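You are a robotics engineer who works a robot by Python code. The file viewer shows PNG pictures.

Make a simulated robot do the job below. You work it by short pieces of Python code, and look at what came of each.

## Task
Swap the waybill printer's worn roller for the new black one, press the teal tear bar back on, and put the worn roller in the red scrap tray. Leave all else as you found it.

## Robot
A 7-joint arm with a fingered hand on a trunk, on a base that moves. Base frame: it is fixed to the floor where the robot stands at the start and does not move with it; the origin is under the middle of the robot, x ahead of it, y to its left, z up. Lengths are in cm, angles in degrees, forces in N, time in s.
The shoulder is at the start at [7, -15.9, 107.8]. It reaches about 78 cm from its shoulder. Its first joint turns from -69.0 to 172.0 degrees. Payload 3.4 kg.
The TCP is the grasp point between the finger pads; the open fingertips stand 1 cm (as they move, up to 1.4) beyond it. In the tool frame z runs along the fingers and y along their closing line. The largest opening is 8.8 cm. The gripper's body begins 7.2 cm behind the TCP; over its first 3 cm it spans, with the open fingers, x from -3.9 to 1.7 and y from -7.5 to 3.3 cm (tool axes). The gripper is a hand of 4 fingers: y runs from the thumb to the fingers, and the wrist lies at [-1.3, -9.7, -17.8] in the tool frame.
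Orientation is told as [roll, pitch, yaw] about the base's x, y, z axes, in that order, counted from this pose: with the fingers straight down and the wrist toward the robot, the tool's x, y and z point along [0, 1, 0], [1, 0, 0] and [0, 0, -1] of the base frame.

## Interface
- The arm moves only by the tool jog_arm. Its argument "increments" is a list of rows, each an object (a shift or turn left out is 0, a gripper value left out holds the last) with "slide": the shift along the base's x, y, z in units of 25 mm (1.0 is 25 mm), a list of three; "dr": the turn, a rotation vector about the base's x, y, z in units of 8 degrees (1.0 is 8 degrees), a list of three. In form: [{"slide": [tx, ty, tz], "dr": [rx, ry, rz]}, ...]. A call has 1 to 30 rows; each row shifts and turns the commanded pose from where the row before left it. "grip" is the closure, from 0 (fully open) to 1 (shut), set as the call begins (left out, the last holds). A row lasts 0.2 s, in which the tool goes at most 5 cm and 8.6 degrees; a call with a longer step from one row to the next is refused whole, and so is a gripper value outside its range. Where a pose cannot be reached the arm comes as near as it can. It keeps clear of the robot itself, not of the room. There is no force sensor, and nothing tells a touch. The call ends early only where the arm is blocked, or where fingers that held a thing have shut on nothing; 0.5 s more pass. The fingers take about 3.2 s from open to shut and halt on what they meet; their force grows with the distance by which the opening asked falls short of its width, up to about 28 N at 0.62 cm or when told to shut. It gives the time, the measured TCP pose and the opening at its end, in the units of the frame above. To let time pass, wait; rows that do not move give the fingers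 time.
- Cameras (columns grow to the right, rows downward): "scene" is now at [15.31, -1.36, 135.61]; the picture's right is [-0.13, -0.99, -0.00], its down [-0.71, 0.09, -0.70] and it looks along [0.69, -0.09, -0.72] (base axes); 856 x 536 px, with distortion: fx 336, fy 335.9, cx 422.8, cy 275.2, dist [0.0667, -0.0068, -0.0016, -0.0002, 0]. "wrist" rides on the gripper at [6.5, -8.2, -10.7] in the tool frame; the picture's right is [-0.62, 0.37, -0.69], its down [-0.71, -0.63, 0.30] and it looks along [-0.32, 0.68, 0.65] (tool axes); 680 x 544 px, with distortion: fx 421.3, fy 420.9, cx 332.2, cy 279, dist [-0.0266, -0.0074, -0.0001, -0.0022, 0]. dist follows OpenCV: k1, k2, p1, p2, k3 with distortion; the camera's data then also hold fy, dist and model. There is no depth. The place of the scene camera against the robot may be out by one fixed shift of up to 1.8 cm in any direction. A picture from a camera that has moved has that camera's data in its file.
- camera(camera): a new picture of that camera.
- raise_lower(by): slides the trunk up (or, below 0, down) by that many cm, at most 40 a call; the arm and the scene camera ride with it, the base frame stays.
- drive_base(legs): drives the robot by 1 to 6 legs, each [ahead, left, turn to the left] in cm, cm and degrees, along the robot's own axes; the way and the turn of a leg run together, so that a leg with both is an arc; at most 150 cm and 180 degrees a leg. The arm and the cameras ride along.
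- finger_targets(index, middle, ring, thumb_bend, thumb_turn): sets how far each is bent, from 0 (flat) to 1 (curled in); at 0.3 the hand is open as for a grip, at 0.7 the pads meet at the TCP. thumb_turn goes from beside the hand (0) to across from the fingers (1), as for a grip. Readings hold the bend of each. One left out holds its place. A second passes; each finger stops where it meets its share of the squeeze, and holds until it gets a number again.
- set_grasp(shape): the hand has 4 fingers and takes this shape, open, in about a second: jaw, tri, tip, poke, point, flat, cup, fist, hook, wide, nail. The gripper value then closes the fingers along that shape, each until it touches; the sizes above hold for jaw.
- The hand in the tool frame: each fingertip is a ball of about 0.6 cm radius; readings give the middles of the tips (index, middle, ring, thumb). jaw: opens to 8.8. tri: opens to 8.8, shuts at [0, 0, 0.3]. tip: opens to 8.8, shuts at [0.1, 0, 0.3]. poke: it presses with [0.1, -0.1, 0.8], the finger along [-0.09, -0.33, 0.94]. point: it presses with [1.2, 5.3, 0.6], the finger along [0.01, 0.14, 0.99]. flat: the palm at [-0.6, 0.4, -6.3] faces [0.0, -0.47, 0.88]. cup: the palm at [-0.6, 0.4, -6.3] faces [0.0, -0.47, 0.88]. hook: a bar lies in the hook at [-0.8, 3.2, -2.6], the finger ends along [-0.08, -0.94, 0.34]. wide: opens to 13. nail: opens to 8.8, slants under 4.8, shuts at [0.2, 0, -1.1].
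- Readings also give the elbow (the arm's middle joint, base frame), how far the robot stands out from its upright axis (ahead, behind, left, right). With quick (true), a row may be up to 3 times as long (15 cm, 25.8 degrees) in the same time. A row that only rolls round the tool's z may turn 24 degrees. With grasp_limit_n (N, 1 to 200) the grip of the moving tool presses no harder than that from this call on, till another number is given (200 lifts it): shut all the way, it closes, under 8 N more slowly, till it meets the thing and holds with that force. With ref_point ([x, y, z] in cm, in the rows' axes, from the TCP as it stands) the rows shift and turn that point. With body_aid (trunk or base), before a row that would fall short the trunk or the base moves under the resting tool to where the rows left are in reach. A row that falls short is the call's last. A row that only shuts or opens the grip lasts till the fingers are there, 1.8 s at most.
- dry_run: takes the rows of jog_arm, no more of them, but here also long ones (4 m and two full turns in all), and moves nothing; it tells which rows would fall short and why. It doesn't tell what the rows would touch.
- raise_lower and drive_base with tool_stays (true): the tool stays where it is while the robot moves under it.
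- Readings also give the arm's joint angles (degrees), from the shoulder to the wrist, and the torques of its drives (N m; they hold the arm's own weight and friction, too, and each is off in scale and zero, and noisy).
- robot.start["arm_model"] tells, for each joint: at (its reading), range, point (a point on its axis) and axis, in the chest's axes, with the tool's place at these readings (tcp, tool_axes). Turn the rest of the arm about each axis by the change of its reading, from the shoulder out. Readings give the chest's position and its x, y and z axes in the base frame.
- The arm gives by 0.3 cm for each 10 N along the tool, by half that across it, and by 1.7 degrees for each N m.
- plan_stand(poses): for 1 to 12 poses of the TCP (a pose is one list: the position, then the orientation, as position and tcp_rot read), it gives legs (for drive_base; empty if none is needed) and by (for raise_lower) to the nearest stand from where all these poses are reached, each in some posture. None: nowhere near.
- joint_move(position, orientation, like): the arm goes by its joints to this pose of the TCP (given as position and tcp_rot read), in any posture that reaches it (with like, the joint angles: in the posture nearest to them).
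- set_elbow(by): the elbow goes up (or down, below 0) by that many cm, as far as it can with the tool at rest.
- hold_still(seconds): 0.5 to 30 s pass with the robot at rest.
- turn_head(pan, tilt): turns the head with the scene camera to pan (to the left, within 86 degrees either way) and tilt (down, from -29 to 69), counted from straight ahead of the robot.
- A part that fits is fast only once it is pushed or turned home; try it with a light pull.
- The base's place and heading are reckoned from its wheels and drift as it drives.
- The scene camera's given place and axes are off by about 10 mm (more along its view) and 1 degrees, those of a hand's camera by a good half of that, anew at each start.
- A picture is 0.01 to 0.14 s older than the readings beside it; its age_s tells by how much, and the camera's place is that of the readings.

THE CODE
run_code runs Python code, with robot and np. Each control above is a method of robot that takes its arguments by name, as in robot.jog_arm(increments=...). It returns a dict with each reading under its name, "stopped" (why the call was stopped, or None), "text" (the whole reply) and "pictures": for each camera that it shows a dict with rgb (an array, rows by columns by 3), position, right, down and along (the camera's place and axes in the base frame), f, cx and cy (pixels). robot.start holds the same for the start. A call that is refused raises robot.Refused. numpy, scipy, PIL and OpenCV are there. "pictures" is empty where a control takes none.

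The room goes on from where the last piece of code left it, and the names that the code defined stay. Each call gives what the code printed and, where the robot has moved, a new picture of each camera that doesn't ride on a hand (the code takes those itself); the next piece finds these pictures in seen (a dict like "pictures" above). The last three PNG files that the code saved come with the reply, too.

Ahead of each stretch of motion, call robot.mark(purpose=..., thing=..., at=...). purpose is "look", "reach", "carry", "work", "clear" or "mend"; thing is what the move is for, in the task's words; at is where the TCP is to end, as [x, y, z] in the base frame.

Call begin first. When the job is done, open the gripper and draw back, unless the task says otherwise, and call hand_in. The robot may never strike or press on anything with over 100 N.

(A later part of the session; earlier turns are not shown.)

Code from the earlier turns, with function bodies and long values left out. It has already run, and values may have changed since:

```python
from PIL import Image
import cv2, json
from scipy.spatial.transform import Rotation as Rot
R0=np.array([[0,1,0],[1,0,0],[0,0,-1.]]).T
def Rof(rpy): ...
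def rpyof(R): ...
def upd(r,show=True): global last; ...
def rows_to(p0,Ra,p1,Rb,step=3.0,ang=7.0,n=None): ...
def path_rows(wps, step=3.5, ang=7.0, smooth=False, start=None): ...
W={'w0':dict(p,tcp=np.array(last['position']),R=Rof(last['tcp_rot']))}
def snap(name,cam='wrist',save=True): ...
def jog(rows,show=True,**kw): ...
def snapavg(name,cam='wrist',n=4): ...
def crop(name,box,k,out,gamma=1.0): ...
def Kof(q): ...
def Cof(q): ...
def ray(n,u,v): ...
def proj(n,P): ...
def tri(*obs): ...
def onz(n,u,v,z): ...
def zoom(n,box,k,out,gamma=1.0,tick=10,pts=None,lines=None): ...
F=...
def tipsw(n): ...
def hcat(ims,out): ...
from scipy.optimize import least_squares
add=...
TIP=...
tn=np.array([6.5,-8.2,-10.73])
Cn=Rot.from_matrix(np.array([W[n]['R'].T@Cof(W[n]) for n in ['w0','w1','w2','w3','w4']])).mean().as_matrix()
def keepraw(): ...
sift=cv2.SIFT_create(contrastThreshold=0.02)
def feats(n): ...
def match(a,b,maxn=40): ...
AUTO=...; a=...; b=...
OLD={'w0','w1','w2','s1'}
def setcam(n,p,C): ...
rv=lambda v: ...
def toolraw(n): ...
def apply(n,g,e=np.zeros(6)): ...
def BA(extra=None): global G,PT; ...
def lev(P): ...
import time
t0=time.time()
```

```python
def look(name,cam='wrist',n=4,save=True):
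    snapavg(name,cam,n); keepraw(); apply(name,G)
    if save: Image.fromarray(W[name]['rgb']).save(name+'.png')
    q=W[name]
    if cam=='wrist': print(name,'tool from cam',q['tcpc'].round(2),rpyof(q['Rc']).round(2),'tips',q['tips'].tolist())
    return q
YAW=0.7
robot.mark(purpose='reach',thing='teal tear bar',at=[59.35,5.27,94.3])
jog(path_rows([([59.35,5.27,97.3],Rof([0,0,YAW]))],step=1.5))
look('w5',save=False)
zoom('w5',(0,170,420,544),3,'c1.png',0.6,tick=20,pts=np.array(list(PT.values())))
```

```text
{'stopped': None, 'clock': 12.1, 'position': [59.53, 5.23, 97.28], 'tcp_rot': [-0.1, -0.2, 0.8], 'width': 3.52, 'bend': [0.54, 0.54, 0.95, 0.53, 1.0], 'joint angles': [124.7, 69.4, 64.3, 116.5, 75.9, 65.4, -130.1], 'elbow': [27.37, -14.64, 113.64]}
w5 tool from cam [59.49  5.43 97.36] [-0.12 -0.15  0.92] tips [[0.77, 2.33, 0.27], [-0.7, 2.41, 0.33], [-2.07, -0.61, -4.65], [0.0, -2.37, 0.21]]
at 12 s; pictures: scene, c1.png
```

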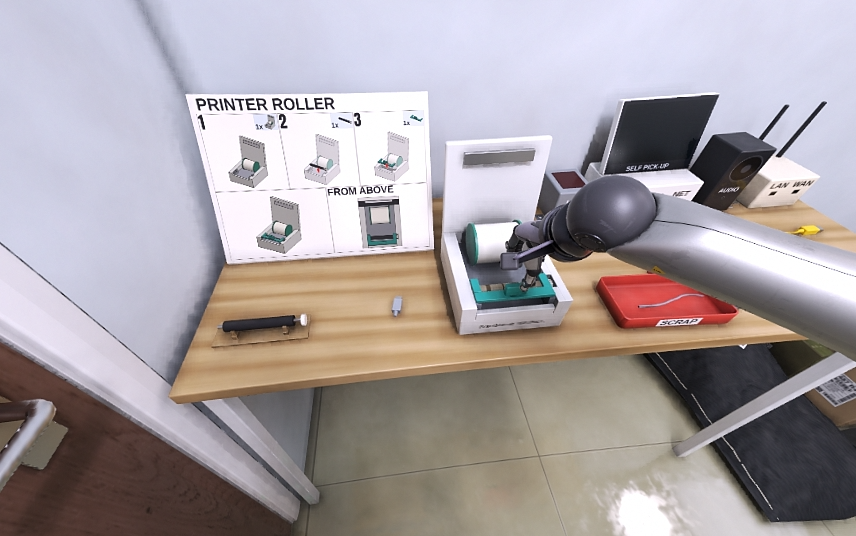

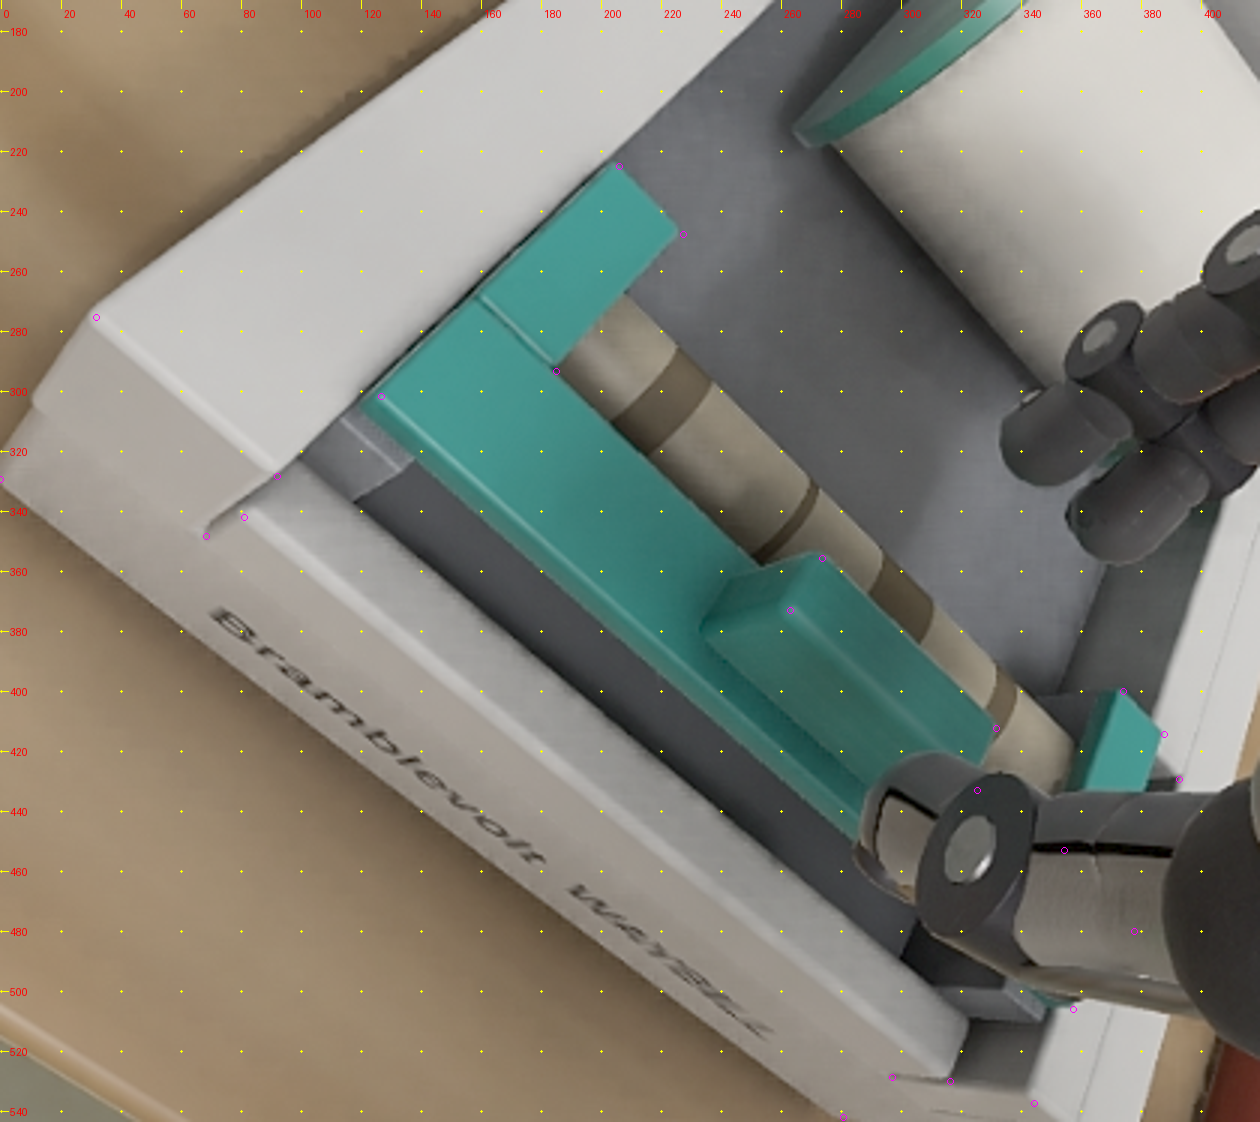

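```python
cmd=[np.array([59.5,5.33,97.3]),Rof([-0.1,-0.17,0.85])]
LOG=[]
def go(wps,step=2.5,ang=6,smooth=False,pad=0,**kw):
    global cmd
    wps=[(np.array(w[0],float),Rof(w[1]) if np.ndim(w[1])==1 else w[1]) for w in wps]
    rows=path_rows(wps,step,ang,smooth,start=cmd)+[{'slide':[0,0,0]}]*pad
    r=jog(rows,**kw); cmd=[wps[-1][0].copy(),wps[-1][1].copy()]
    print('err',(np.array(r['position'])-cmd[0]).round(2),'torques',r['joint torques']); LOG.append((cmd[0].copy(),rpyof(cmd[1]),{k:v for k,v in r.items() if k!='pictures'}))
    if r['stopped']: print(r['text']); cmd=[np.array(r['position']),Rof(r['tcp_rot'])]; raise RuntimeError('stopped')
    return r
def grip(g,n=1,**kw):
    r=jog([{'slide':[0,0,0]}]*n,grip=g,**kw); print(r['fingertips'],r['joint torques']); return r
go([([59.35,5.27,94.3],[0,0,YAW])],step=1.0,grip=0.72)
look('w6',save=False)
grip(1.0)
look('w7',save=False)
zoom('w6',(0,170,470,544),3,'c1.png',0.6,tick=20,pts=np.array(list(PT.values())))
zoom('w7',(0,170,470,544),3,'c2.png',0.6,tick=20,pts=np.array(list(PT.values())))
```

```text
{'stopped': None, 'clock': 13.4, 'position': [59.25, 5.19, 94.3], 'tcp_rot': [-0.1, -0.2, 0.8], 'width': 2.35, 'bend': [0.58, 0.58, 0.95, 0.59, 1.0], 'joint angles': [122.2, 70.5, 61.9, 118.3, 71.5, 62.2, -127.6], 'elbow': [26.76, -14.76, 112.98]}
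err [-0.1  -0.08  0.  ] torques [6.12, -4.33, 3.64, -0.98, -0.4, -0.4, 0.05]
w6 tool from cam [59.24  5.29 94.31] [-0.03 -0.18  0.81] tips [[0.7, 1.98, 0.37], [-0.64, 1.88, 0.43], [-2.07, -0.61, -4.65], [0.03, -1.85, 0.19]]
{'stopped': None, 'clock': 15.3, 'position': [59.43, 5.04, 94.3], 'tcp_rot': [0.0, -0.2, 0.6], 'width': 0.34, 'bend': [0.66, 0.68, 0.99, 0.68, 1.0], 'joint angles': [122.2, 70.5, 61.8, 118.2, 71.3, 62.3, -127.4], 'elbow': [27.06, -14.99, 113.13]}
[[1.19, 0.82, 0.31], [-0.62, 0.9, 0.22], [-2.07, -0.59, -5.14], [0.17, -0.7, 0.14]] [6.68, -7.1, 3.88, 0.3, 0.3, -0.73, 0.01]
w7 tool from cam [59.48  5.09 94.26] [-0.08 -0.2   0.54] tips [[1.19, 0.82, 0.31], [-0.62, 0.9, 0.22], [-2.07, -0.59, -5.14], [0.17, -0.7, 0.14]]
at 15 s; pictures: scene, c1.png, c2.png
```

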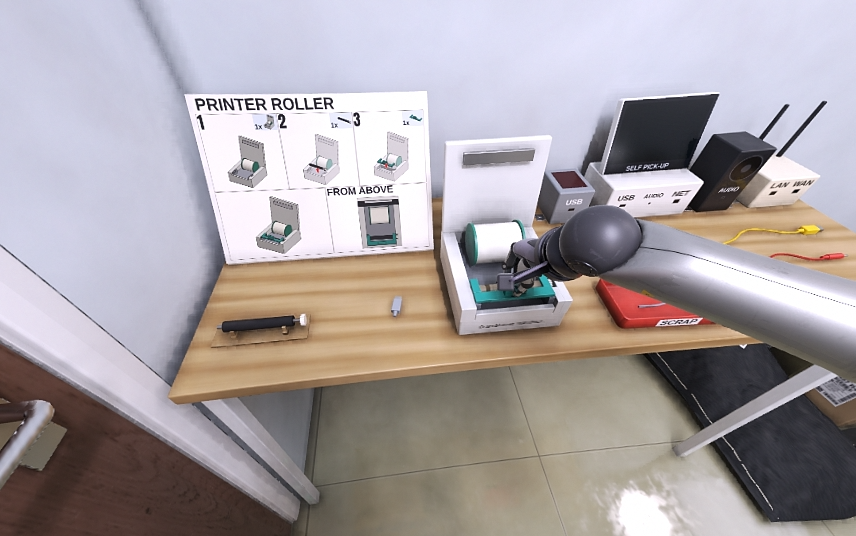

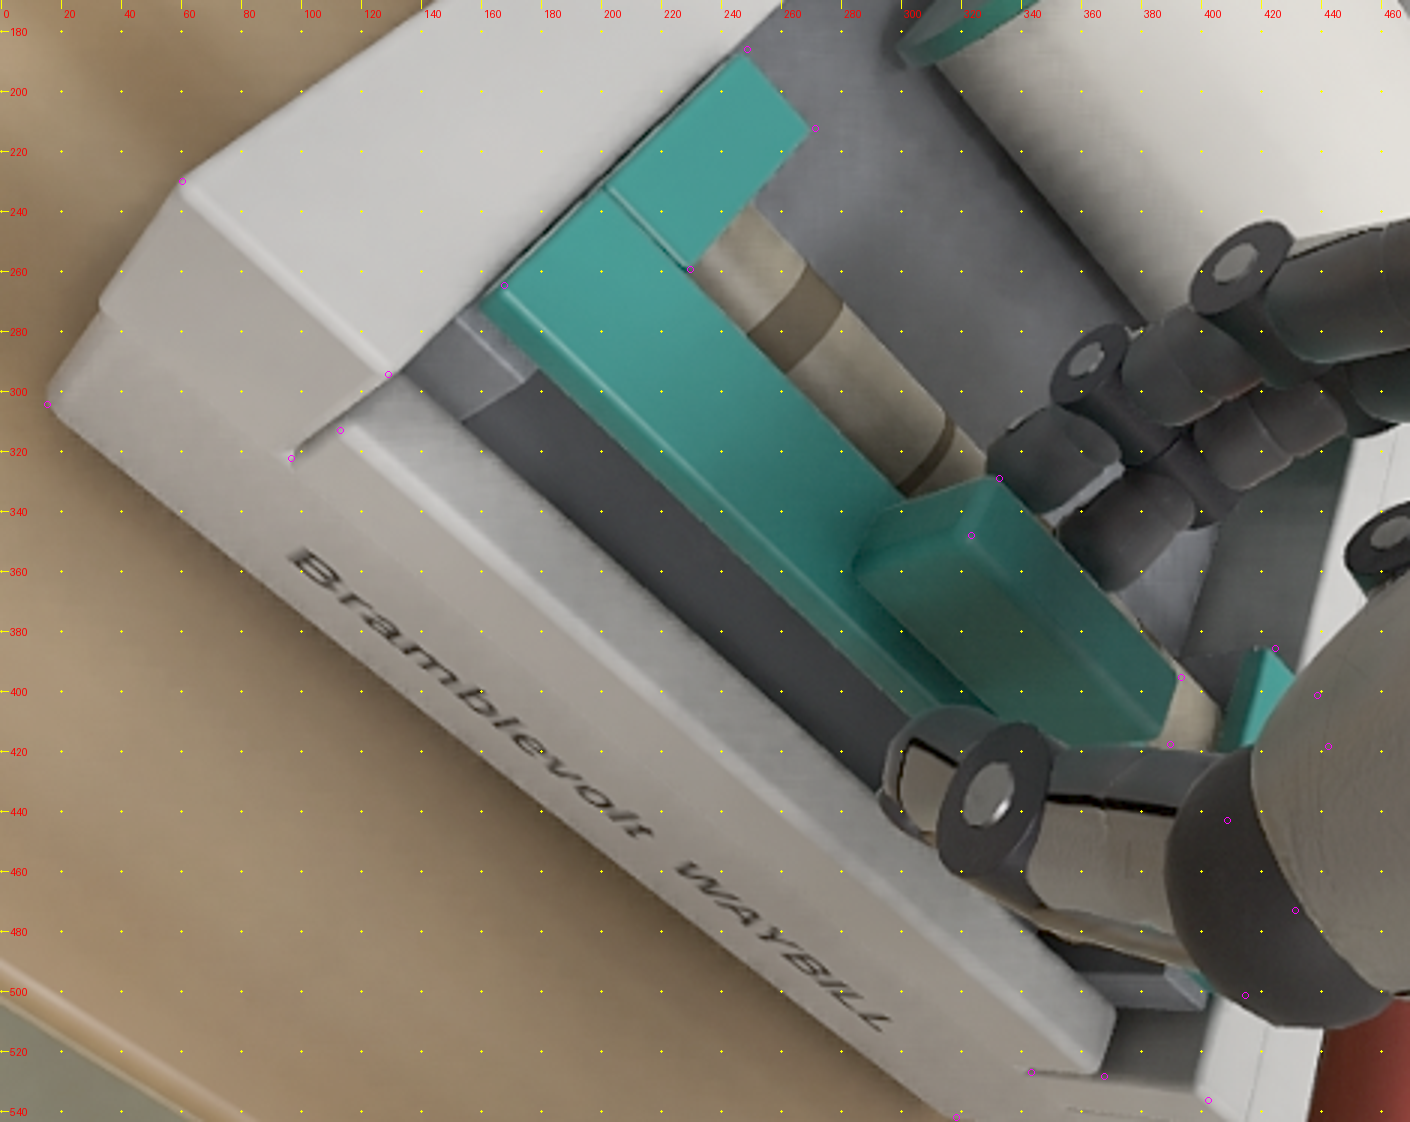

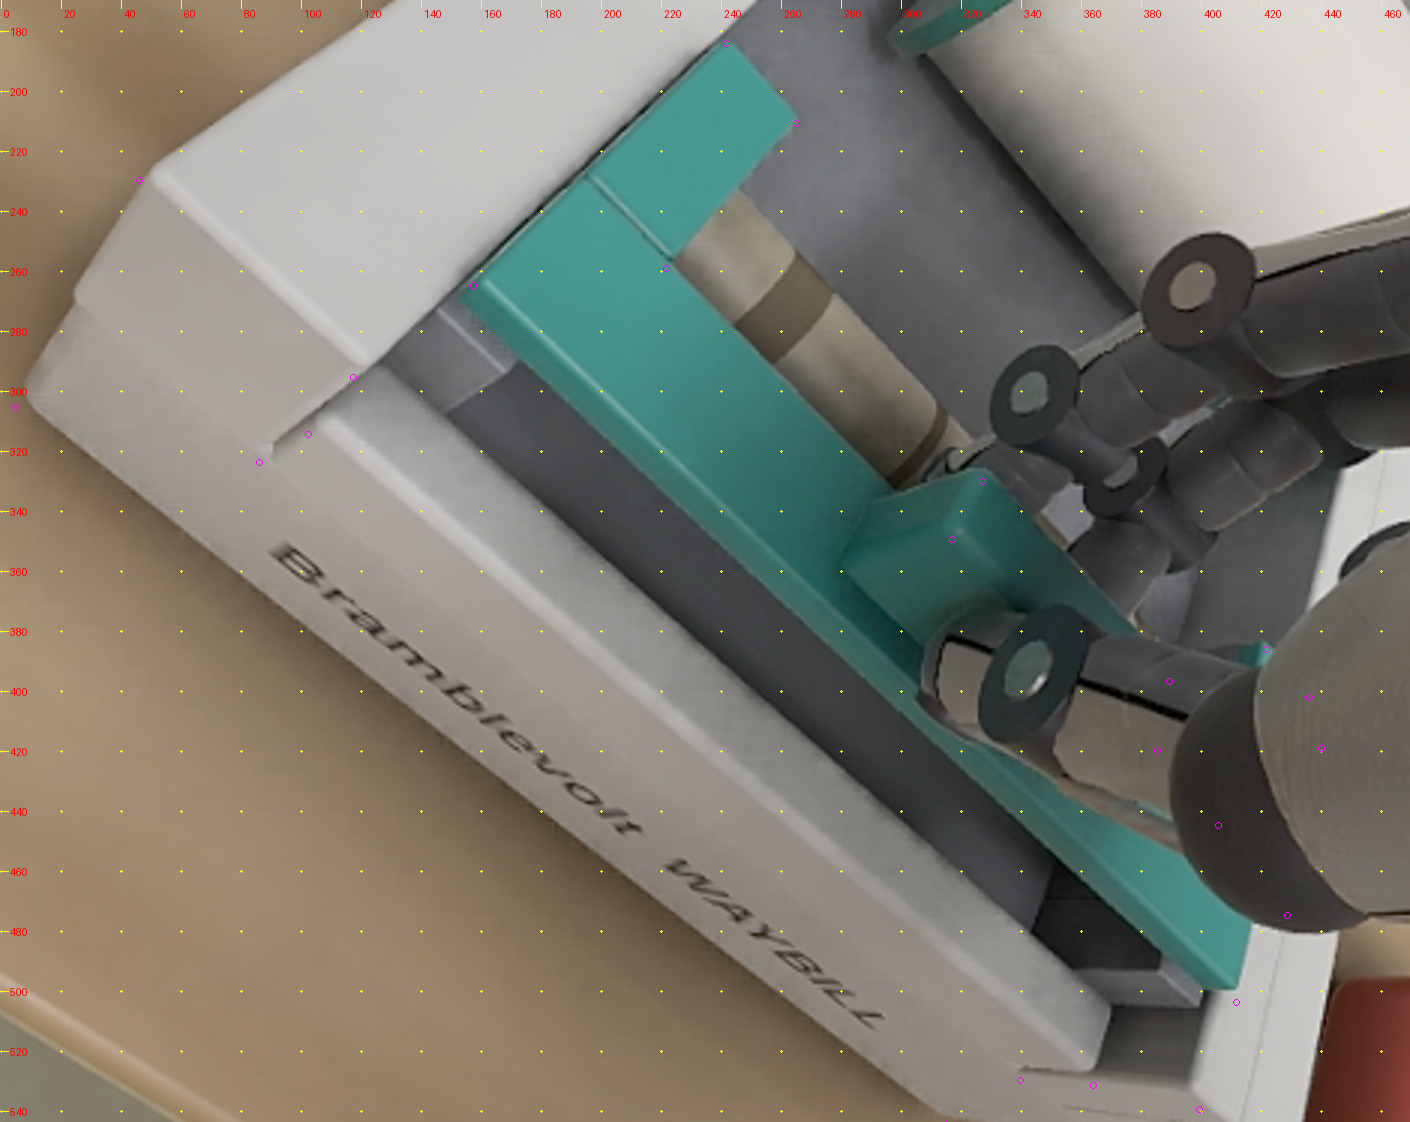

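```python
robot.mark(purpose='work',thing='teal tear bar',at=[59.35,5.27,97.3])
go([([59.35,5.27,97.3],[0,0,YAW])],step=0.4)
look('w8'); look('s4','scene',save=False)
zoom('s4',(435,230,600,340),8,'c2.png',1.0)
```

```text
{'stopped': None, 'clock': 17.6, 'position': [59.28, 5.19, 97.35], 'tcp_rot': [0.1, -0.2, 0.7], 'width': 0.46, 'bend': [0.66, 0.69, 1.0, 0.68, 1.0], 'joint angles': [125.5, 69.8, 63.7, 117.0, 76.0, 65.6, -129.8], 'elbow': [26.94, -14.59, 113.78]}
err [-0.07 -0.08  0.05] torques [6.69, -5.84, 3.77, -1.85, -0.34, -0.32, 0.03]
w8 tool from cam [59.27  5.28 97.37] [-0.05  0.02  0.62] tips [[0.64, 1.03, 0.31], [-0.82, 0.8, 0.19], [-2.07, -0.31, -5.5], [0.17, -0.7, 0.14]]
at 18 s; pictures: scene, w8.png, c2.png
```

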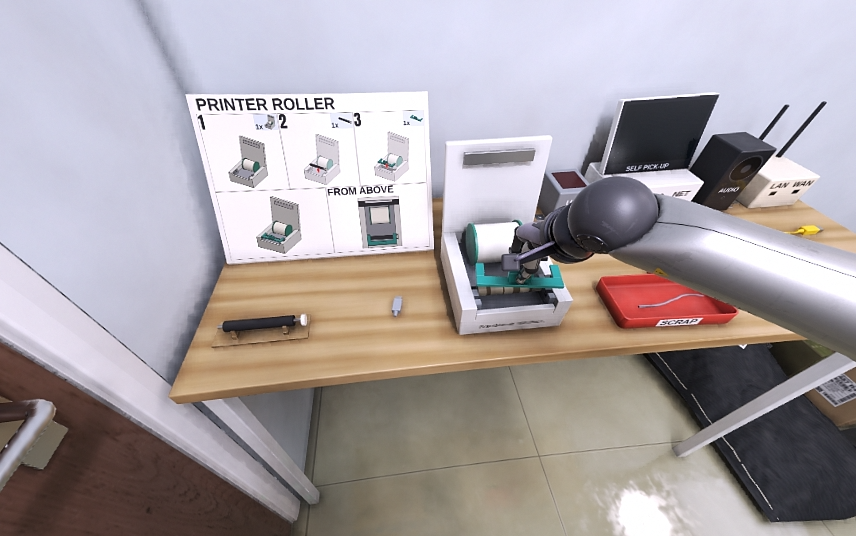

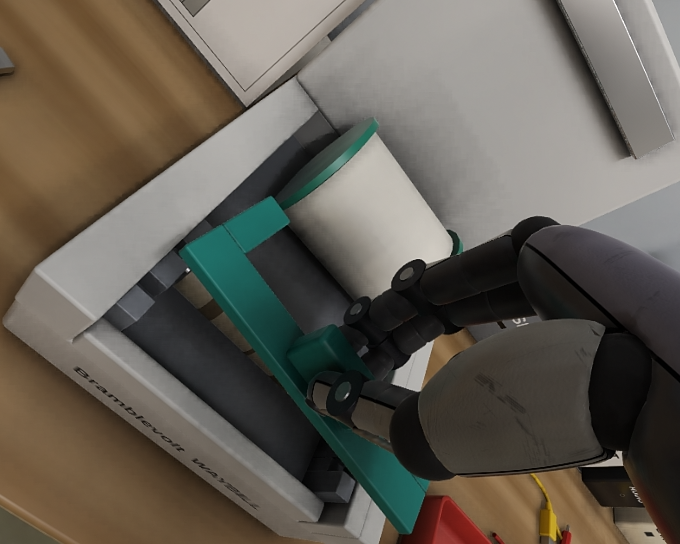

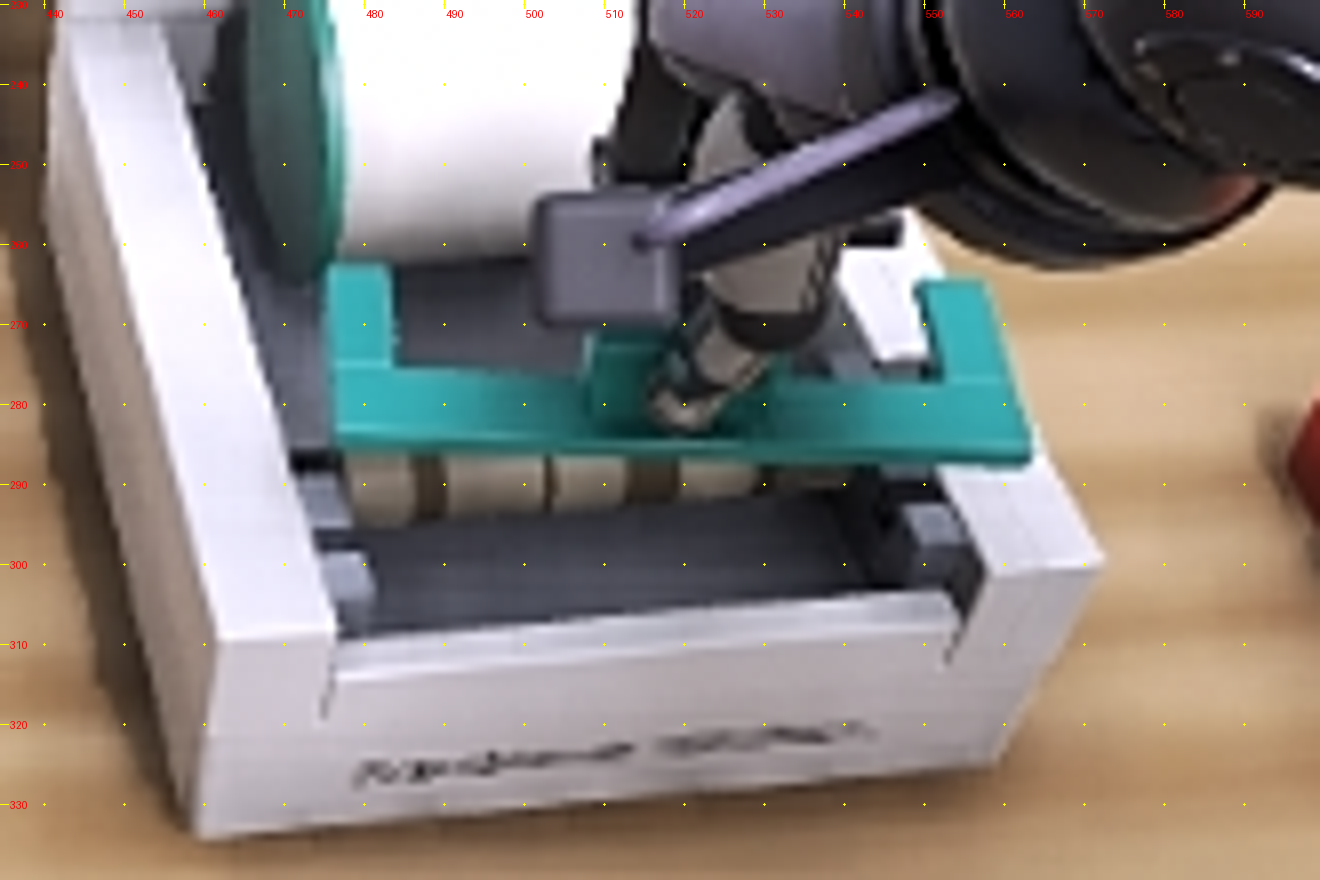

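```python
zoom('w8',(60,180,330,400),5,'c1.png',0.5)
zoom('w8',(260,400,460,544),6,'c2.png',0.5)
a=zoom('s2',(370,110,425,185),14,'c3.png',1.5,tick=1000); b=zoom('s1',(235,95,295,172),14,'c3.png',1.5,tick=1000); hcat([a,b],'c3.png')
```

```text
at 18 s; pictures: c1.png, c2.png, c3.png
```

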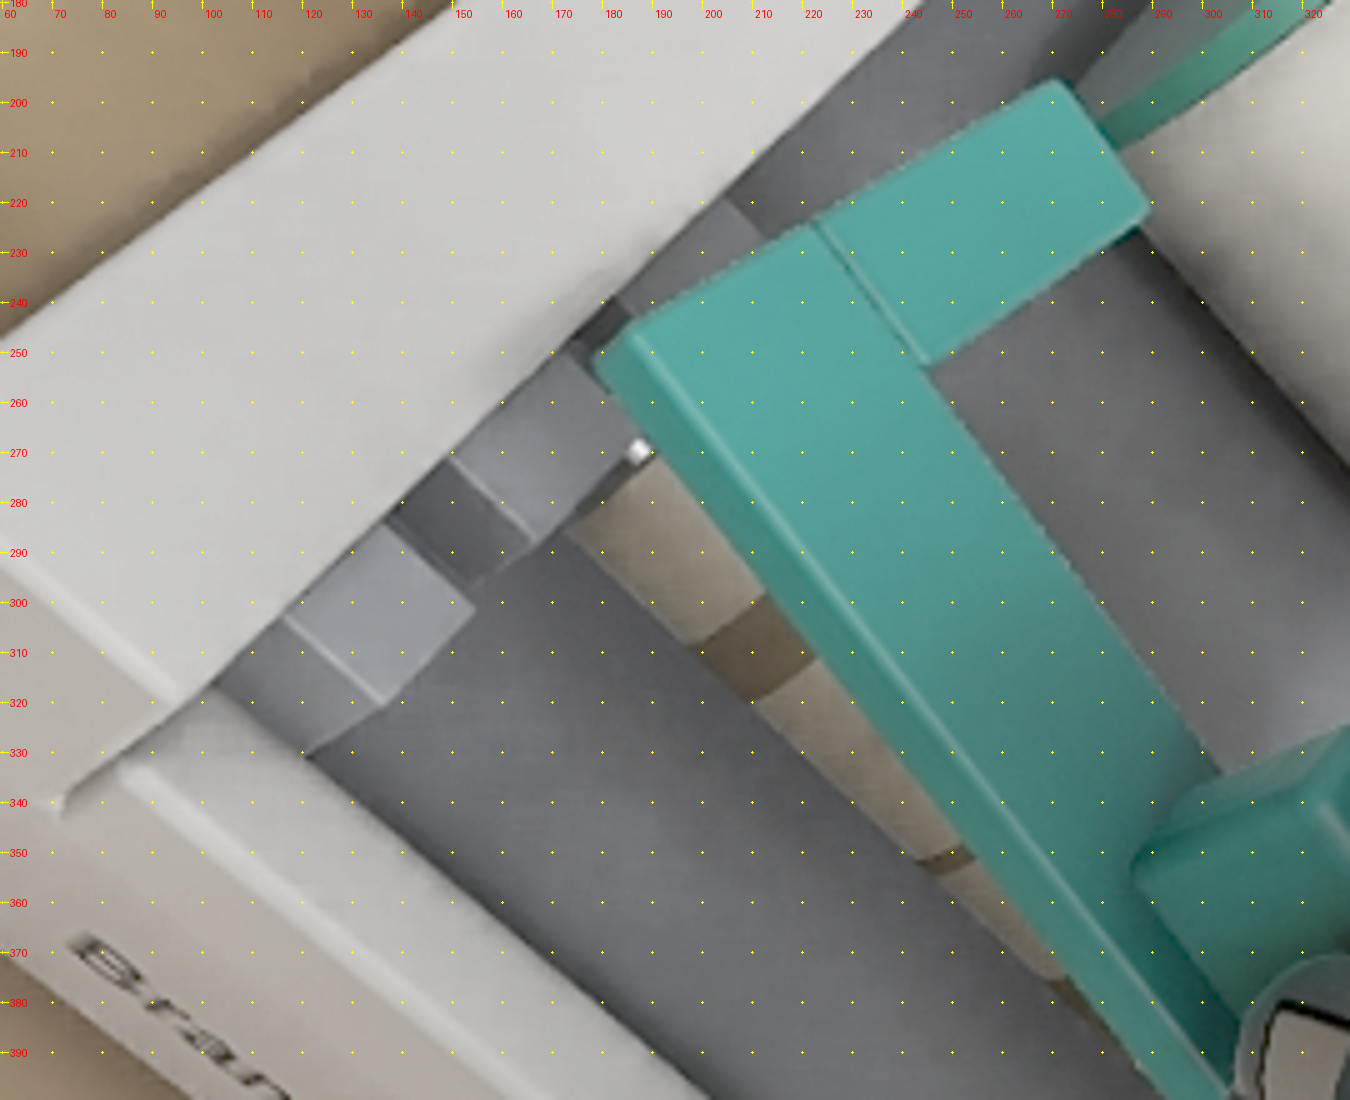

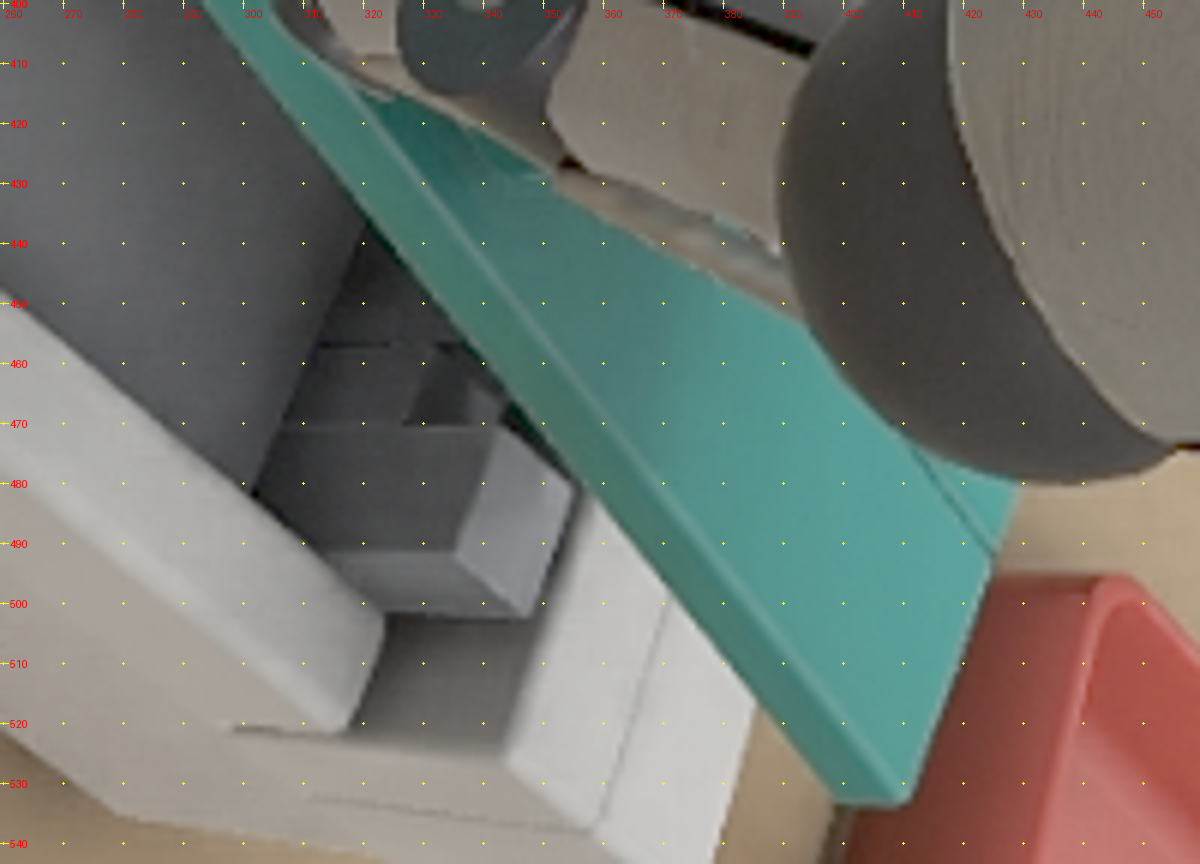

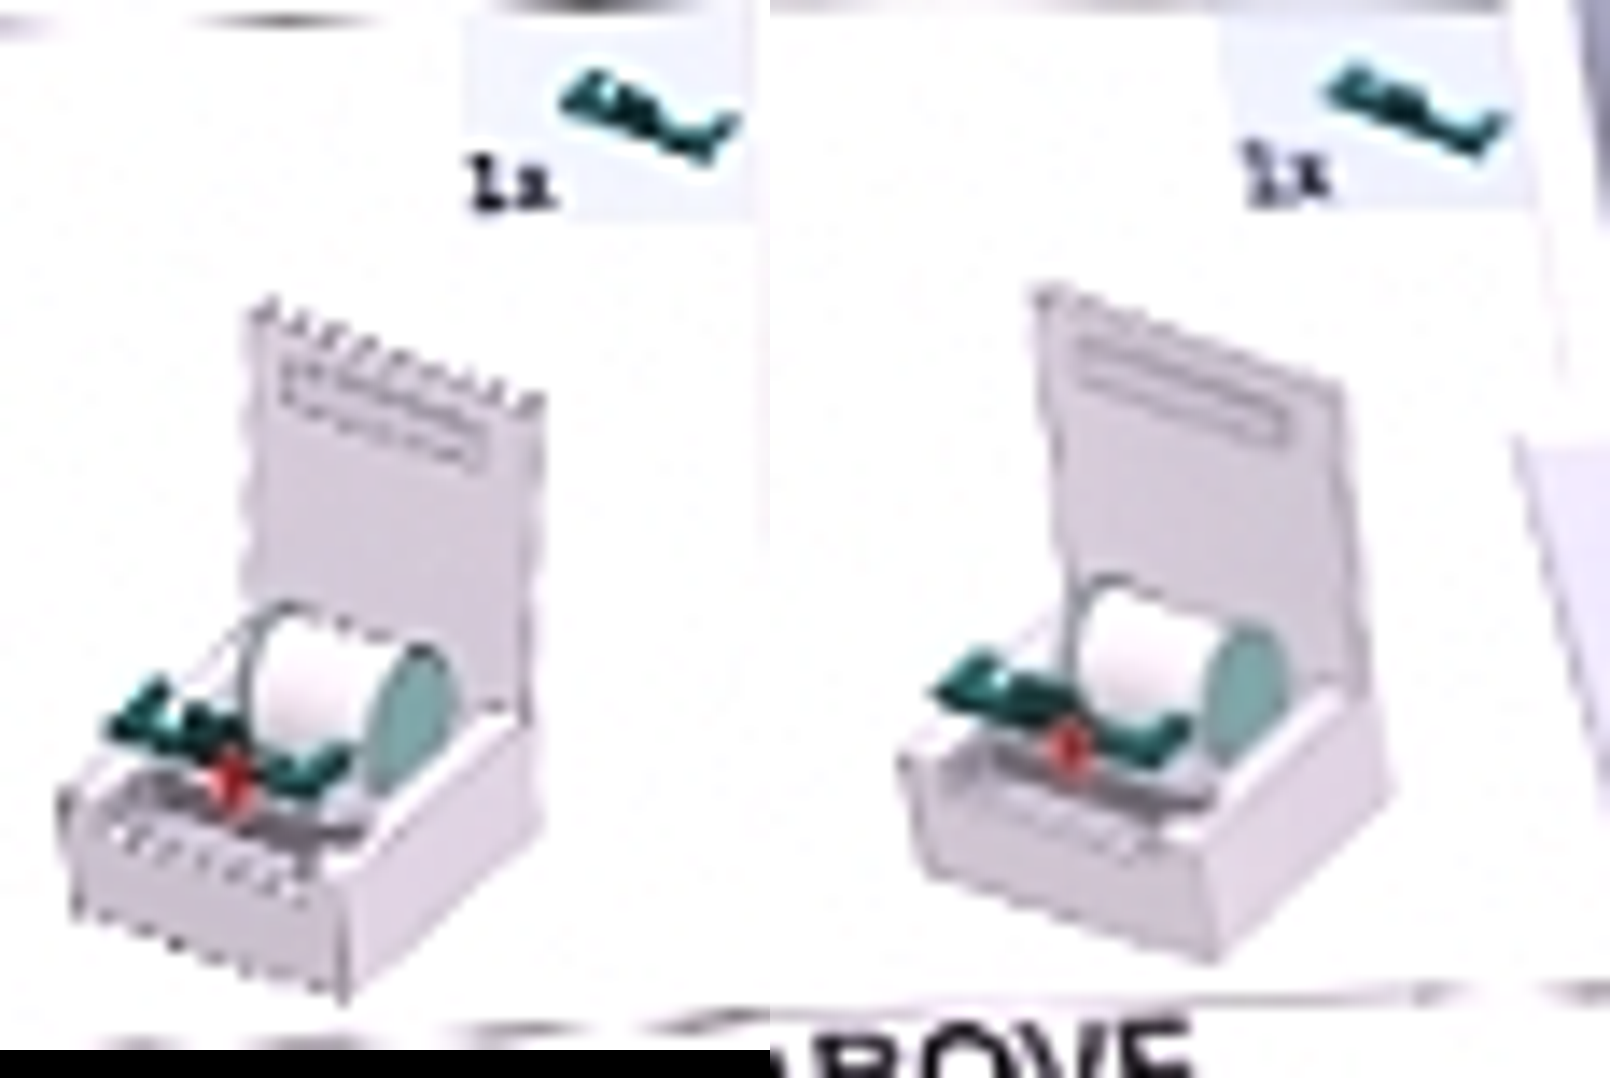

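```python
Bc=np.array([59.37,5.27,93.1]); BR=rv([0,0,YAW])
BM={k:BR.T@(PT[k]-Bc) for k in PT if k[:3] in('bar','tab')}
print({k:v.round(2).tolist() for k,v in BM.items()})
def pnp(M,obs,p0,R0_):
    def res(x):
        R=rv(x[3:])@R0_; return np.concatenate([proj(n,x[:3]+R@M[k])[0]-[u,v] for n,k,u,v in obs])
    s=least_squares(res,np.r_[p0,0,0,0]); print('res',s.fun.round(1)); return s.x[:3],rv(s.x[3:])@R0_
eul=lambda R:Rot.from_matrix(R).as_euler('xyz',degrees=True).round(2)
ow=[('w8','barLB',271,194.5),('w8','barLBi',290.3,221.5),('w8','barLi',245,252.7),('w8','barLF',185.5,244.5),('w8','barRF',410.5,533),('w8','tabLF',323.5,340)]
os_=[('s4','barLB',475.3,262.3),('s4','barLBi',483.2,262.5),('s4','barLF',476,283.3),('s4','barRF',563.7,286),('s4','barRB',557.5,264.5),('s4','barRBi',549,264.5),('s4','barRi',552.5,277),('s4','barLi',484,275.3)]
for o in (ow,os_,ow+os_):
    p_,R_=pnp(BM,o,Bc+[0,0,3],BR); print(p_.round(2),eul(R_))
for uv in [(116,302.5),(136.5,320.5),(154.5,301),(137,284),(149.5,271),(167,288),(173,250),(183,239),(205,219),(335.5,491.5),(348,502),(342.5,470.5),(355,480.5)]:
    print(uv,(BR.T@(onz('w8',*uv,92.6)-Bc)).round(2))
print('usb',onz('s2',397,298,86.3),onz('s2',395,315,86.2))
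print('roller',tri(('s1',156,292),('s2',304,320)),onz('s2',223,326,88.3),onz('s2',294,321,88.3))
print('tray',[onz('s2',*uv,88.5) for uv in [(598,278),(705,272),(740,311),(620,318)]])
print('sign',[onz('s2',*uv,85.8) for uv in [(227,264),(433,250)]],'edge',[onz('s2',*uv,85.8) for uv in [(172,393),(450,362)]])
```

```text
{'barLB': [3.76, 6.41, 0.02], 'barLBi': [3.74, 5.17, 0.03], 'barRBi': [3.78, -5.19, 0.0], 'barRB': [3.76, -6.36, 0.02], 'barLF': [-0.87, 6.4, -0.02], 'barRF': [-0.91, -6.39, -0.0], 'barLi': [0.87, 5.17, -0.03], 'barRi': [0.88, -5.21, -0.02], 'tabLF': [-0.48, 1.7, 2.0], 'tabRF': [-0.53, -1.73, 2.03], 'tabLB': [0.36, 1.67, 1.93], 'tabRB': [0.41, -1.77, 1.83]}
res [ 0.3 -0.1 -0.3 -0.8 -0.3  0.4  0.3  0.7 -0.3  0.4  0.2 -0.7]
[59.24  5.24 96.22] [ -2.6    1.69 -10.29]
res [ 0.1  0.1 -0.1  0.1  0.1 -0.2 -0.2  0.  -0.4 -0.1  0.3 -0.3  0.3  0.3
 -0.2  0. ]
[59.12  5.34 96.23] [ -2.78   1.25 -10.93]
res [ 0.2  0.1 -0.5 -0.7 -0.4  0.4  0.3  0.6 -0.8  0.6  0.2 -0.7  0.3 -0.1
  0.  -0.1  0.7 -0.6  0.  -0.8 -0.6 -0.6  0.2 -0.7  0.4 -0.4  0.2 -0.3]
[59.24  5.24 96.21] [ -2.49   1.87 -10.34]
(116, 302.5) [-1.12  6.45 -0.5 ]
(136.5, 320.5) [-1.12  5.55 -0.5 ]
(154.5, 301) [-0.14  5.57 -0.5 ]
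(137, 284) [-0.11  6.41 -0.5 ]
(149.5, 271) [ 0.6   6.44 -0.5 ]
(167, 288) [ 0.58  5.57 -0.5 ]
(173, 250) [ 1.95  6.41 -0.5 ]
(183, 239) [ 2.64  6.44 -0.5 ]
(205, 219) [ 4.15  6.41 -0.5 ]
(335.5, 491.5) [-1.11 -5.52 -0.5 ]
(348, 502) [-1.1  -6.41 -0.5 ]
(342.5, 470.5) [-0.16 -5.48 -0.5 ]
(355, 480.5) [-0.12 -6.38 -0.5 ]
usb [65.75 24.   86.3 ] [61.97 24.56 86.2 ]
roller (array([61.68, 39.78, 87.46]), [0.09, 0.09]) [61.11 51.99 88.3 ] [60.89 41.08 88.3 ]
tray [array([ 65.02, -13.15,  88.5 ]), array([ 64.54, -32.75,  88.5 ]), array([ 55.6 , -32.15,  88.5 ]), array([ 55.98, -12.47,  88.5 ])]
sign [array([78.44, 57.12, 85.8 ]), array([78.72, 15.61, 85.8 ])] edge [array([51.77, 56.99, 85.8 ]), array([52.12, 16.32, 85.8 ])]
at 18 s; pictures: none, as the robot has not moved
```

```python
def onplane(n,u,v,P,N):
    c,d=ray(n,u,v); return c+d*((np.array(P)-c)@N)/(d@N)
for uv in [(326.5,470.3),(333,457),(312,457)]: print((BR.T@(onplane('w8',*uv,Bc+BR@[0,-5.5,0],BR[:,1])-Bc)).round(2))
Rh=R_.T@cmd[1]; print(rpyof(Rh))
robot.mark(purpose='carry',thing='teal tear bar',at=[56,27,88.6])
go([([57.5,15,98],Rof((rpyof(Rh)+[0,0,YAW])/2)),([56,26,95],Rh),([56,27,90],Rh)],step=2.5,smooth=True)
look('w9',save=False)
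go([([56,27,88.7],Rh)],step=0.5)
look('w10'); look('s5','scene',save=False)
zoom('s5',(320,280,470,380),8,'c2.png',1.0)
```

```text
[-0.13 -5.5  -1.59]
[ 0.55 -5.5  -1.51]
[ 0.58 -5.5  -3.05]
[ 2.09179328 -2.3134146  10.95475793]
{'stopped': None, 'clock': 20.5, 'position': [55.94, 26.92, 90.1], 'tcp_rot': [2.3, -2.1, 10.8], 'width': 0.41, 'bend': [0.67, 0.68, 1.0, 0.68, 1.0], 'joint angles': [113.4, 36.9, 65.4, 122.7, 59.4, 61.5, -92.7], 'elbow': [38.53, -3.97, 116.21]}
err [-0.06 -0.08  0.1 ] torques [7.71, -0.38, 3.46, -1.53, -0.52, -0.16, 0.04]
w9 tool from cam [56.06 26.99 90.25] [ 2.14 -2.05 10.93] tips [[0.64, 1.03, 0.31], [-0.68, 0.84, 0.28], [-2.07, -0.31, -5.5], [0.02, -0.72, 0.19]]
{'stopped': None, 'clock': 21.8, 'position': [55.94, 26.9, 88.79], 'tcp_rot': [2.4, -2.1, 10.8], 'width': 0.4, 'bend': [0.69, 0.65, 1.0, 0.68, 1.0], 'joint angles': [111.9, 36.5, 64.2, 122.6, 56.8, 60.9, -91.1], 'elbow': [39.0, -3.87, 115.49]}
err [-0.06 -0.1   0.09] torques [8.15, 0.49, 3.09, -1.16, -0.56, -0.08, 0.07]
w10 tool from cam [56.12 26.99 88.82] [ 2.15 -2.04 10.86] tips [[0.58, 0.92, 0.33], [-0.68, 1.06, 0.42], [-2.07, -0.31, -5.5], [-0.34, -0.57, 0.1]]
at 22 s; pictures: scene, w10.png, c2.png
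```

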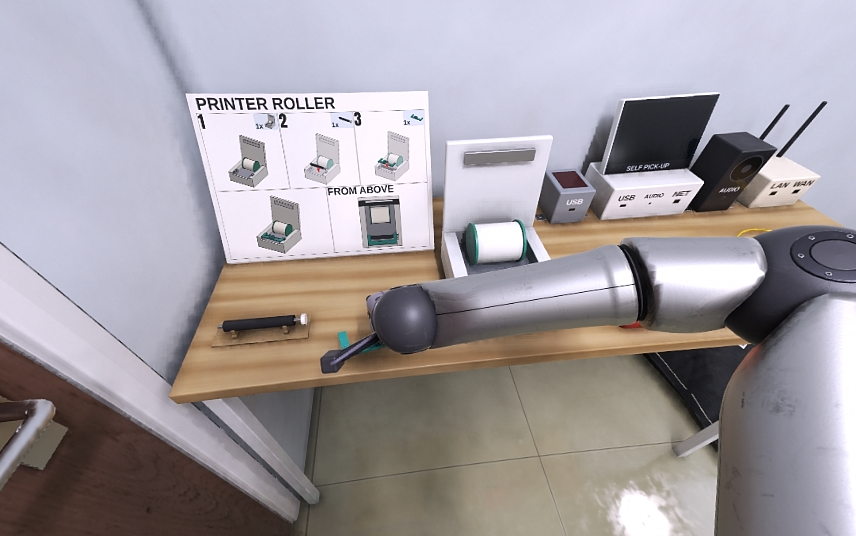

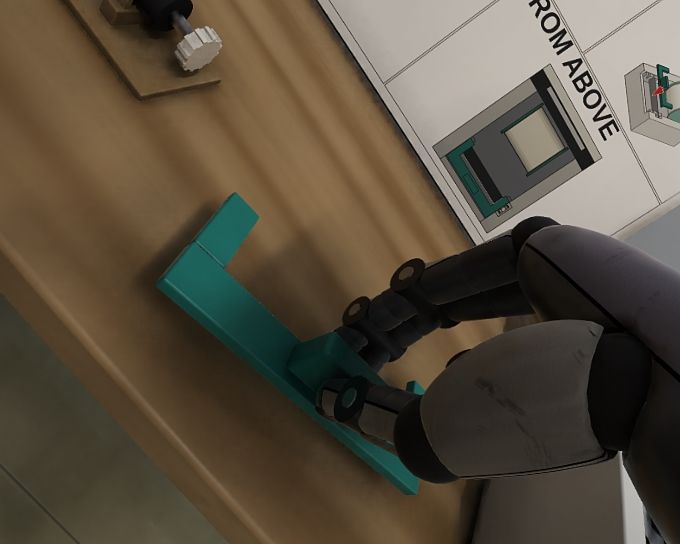

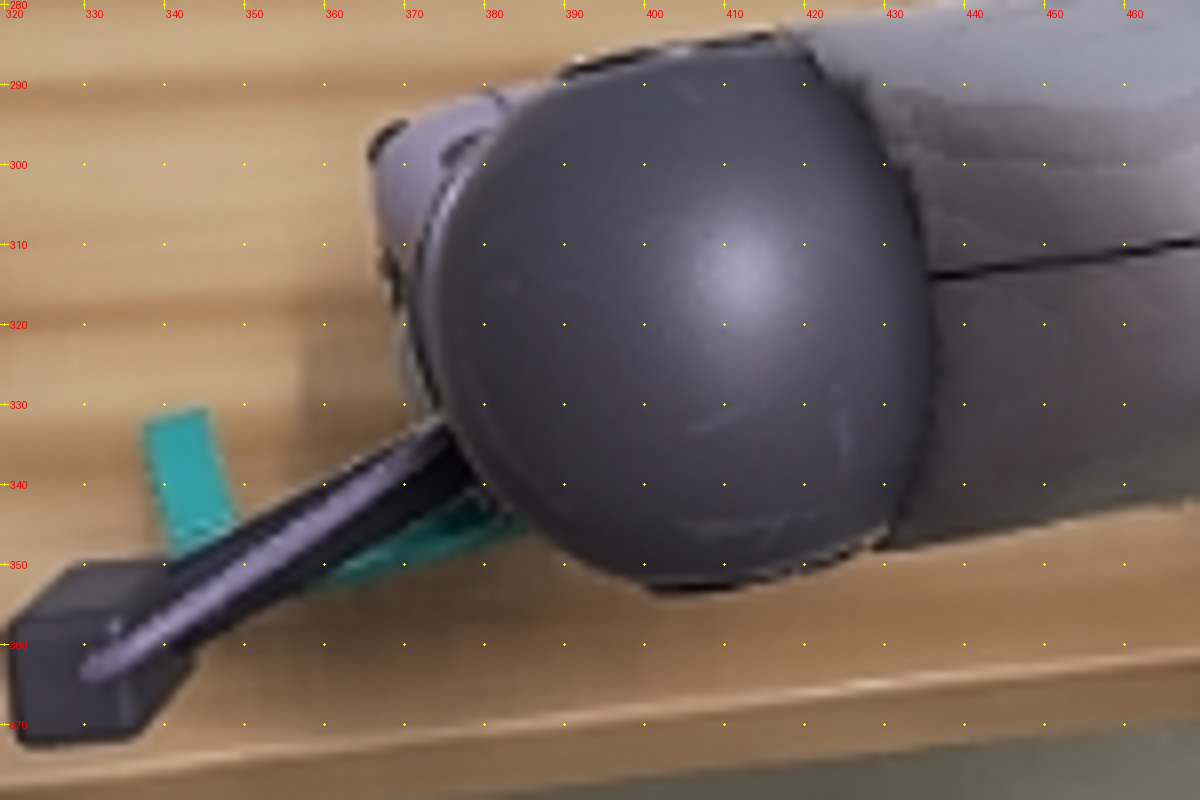

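```python
from scipy.ndimage import map_coordinates, gaussian_filter
def box(x0,x1,y0,y1,z0,z1): return np.array([[x,y,z] for x in(x0,x1) for y in(y0,y1) for z in(z0,z1)])
# silhouette edges of the bar as the wrist camera sees it: (a,b,inside point)
BE=[((-0.7,6.4,0),(3.6,6.4,0),(0,5,0)),((3.78,6.25,0),(3.78,5.35,0),(2,5.8,0)),((3.6,5.19,0),(1.1,5.19,0),(2,5.8,0)),((0.89,5.0,0),(0.89,2.6,0),(0,4,0)),((-0.89,6.2,-0.48),(-0.89,-6.2,-0.48),(0,0,0)),((-0.7,-6.39,0),(0.2,-6.39,0),(0,0,0)),((-0.9,-6.39,-0.1),(-0.9,-6.39,-0.4),(0,0,0)),((0.45,1.5,1.95),(0.45,0.3,1.95),(-.5,1,1))]
def tealness(n):
    a=W[n]['rgb'].astype(float); return gaussian_filter((a[...,1]+a[...,2]-2*a[...,0])/(a.sum(2)+30),0.7)
def fitbar(n,p,R,edges=None,rad=(14,8,4,3)):
    T=tealness(n); edges=edges or BE
    for rr in rad:
        S=[]
        for a,b,c in edges:
            a,b,c=map(np.array,(a,b,c)); m=max(3,int(np.linalg.norm(b-a)/0.2)); L=a+np.linspace(0,1,m)[:,None]*(b-a)
            uv=proj(n,p+L@R.T); t=uv[-1]-uv[0]; t/=np.linalg.norm(t); nn=np.array([-t[1],t[0]])
            if (proj(n,p+R@c)[0]-uv[m//2])@nn>0: nn=-nn
            s=np.arange(-rr,rr+.01,.25)
            for l,u in zip(L,uv):
                pp=u+s[:,None]*nn
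                if pp.min()<1 or pp[:,0].max()>T.shape[1]-2 or pp[:,1].max()>T.shape[0]-2: continue
                v=map_coordinates(T,[pp[:,1],pp[:,0]],order=1); g=gaussian_filter(-np.gradient(v)*4,2); i=g.argmax()
                if g[i]>0.03 and 0<i<len(s)-1: S.append((l,pp[i],nn))
        L,U,N=[np.array(x) for x in zip(*S)]
        f=lambda x:((proj(n,p+x[:3]+L@(rv(x[3:])@R).T)-U)*N).sum(1)
        s=least_squares(f,np.zeros(6),loss='cauchy',f_scale=max(0.6,rr/5)); p=p+s.x[:3]; R=rv(s.x[3:])@R
    q=W[n]; Rh_=q['Rc']@R0.T
    print(n,'bar',p.round(2),eul(R),'n',len(L),'med',np.median(abs(s.fun)).round(2),'| in hand',(Rh_.T@(p-q['tcpc'])).round(2),eul(Rh_.T@R))
    return p,R
def barlines(p,R): return [p+np.array([a,b])@R.T for a,b,c in BE]
for n in ['w4','w5','w6','w7']: fitbar(n,Bc,BR,rad=(6,4,3))
fitbar('w8',p_,R_,rad=(4,3))
ims=[]
for n,y in [('w9',4),('w10',12)]:
    pp,RR=fitbar(n,W[n]['tcpc']-[0,0,1.15],rv([0,0,y])); ims.append(zoom(n,(130,170,460,544),2,'c1.png',0.5,tick=50,lines=barlines(pp,RR)))
hcat(ims,'c1.png')
```

```text
w4 bar [59.2   5.31 93.24] [ 0.25 -0.16  0.51] n 122 med 0.35 | in hand [ 4.36  1.79 -8.83] [ 0.35 -0.44  0.65]
w5 bar [59.28  5.36 93.17] [ 0.23 -0.48  0.79] n 100 med 0.22 | in hand [-0.22 -0.05 -4.18] [ 0.35 -0.33 -0.13]
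w6 bar [59.35  5.3  92.98] [-0.11 -1.    0.65] n 87 med 0.23 | in hand [ 0.1   0.   -1.33] [-0.08 -0.83 -0.16]
w7 bar [59.46  5.3  93.07] [-0.02 -0.59  0.68] n 121 med 0.41 | in hand [-0.02  0.21 -1.19] [ 0.06 -0.4   0.14]
w8 bar [59.2   5.27 96.21] [ -3.4    0.23 -10.63] n 120 med 0.26 | in hand [-0.07 -0.01 -1.16] [ -3.35   0.22 -11.25]
w9 bar [56.06 27.04 89.04] [1.37 0.41 4.84] n 122 med 0.14 | in hand [-0.03  0.   -1.21] [-0.98  2.21 -6.18]
w10 bar [56.12 26.99 87.63] [ 3.67  2.18 15.  ] n 120 med 0.23 | in hand [-0.04 -0.05 -1.19] [1.67 4.37 3.99]
at 22 s; pictures: c1.png
```

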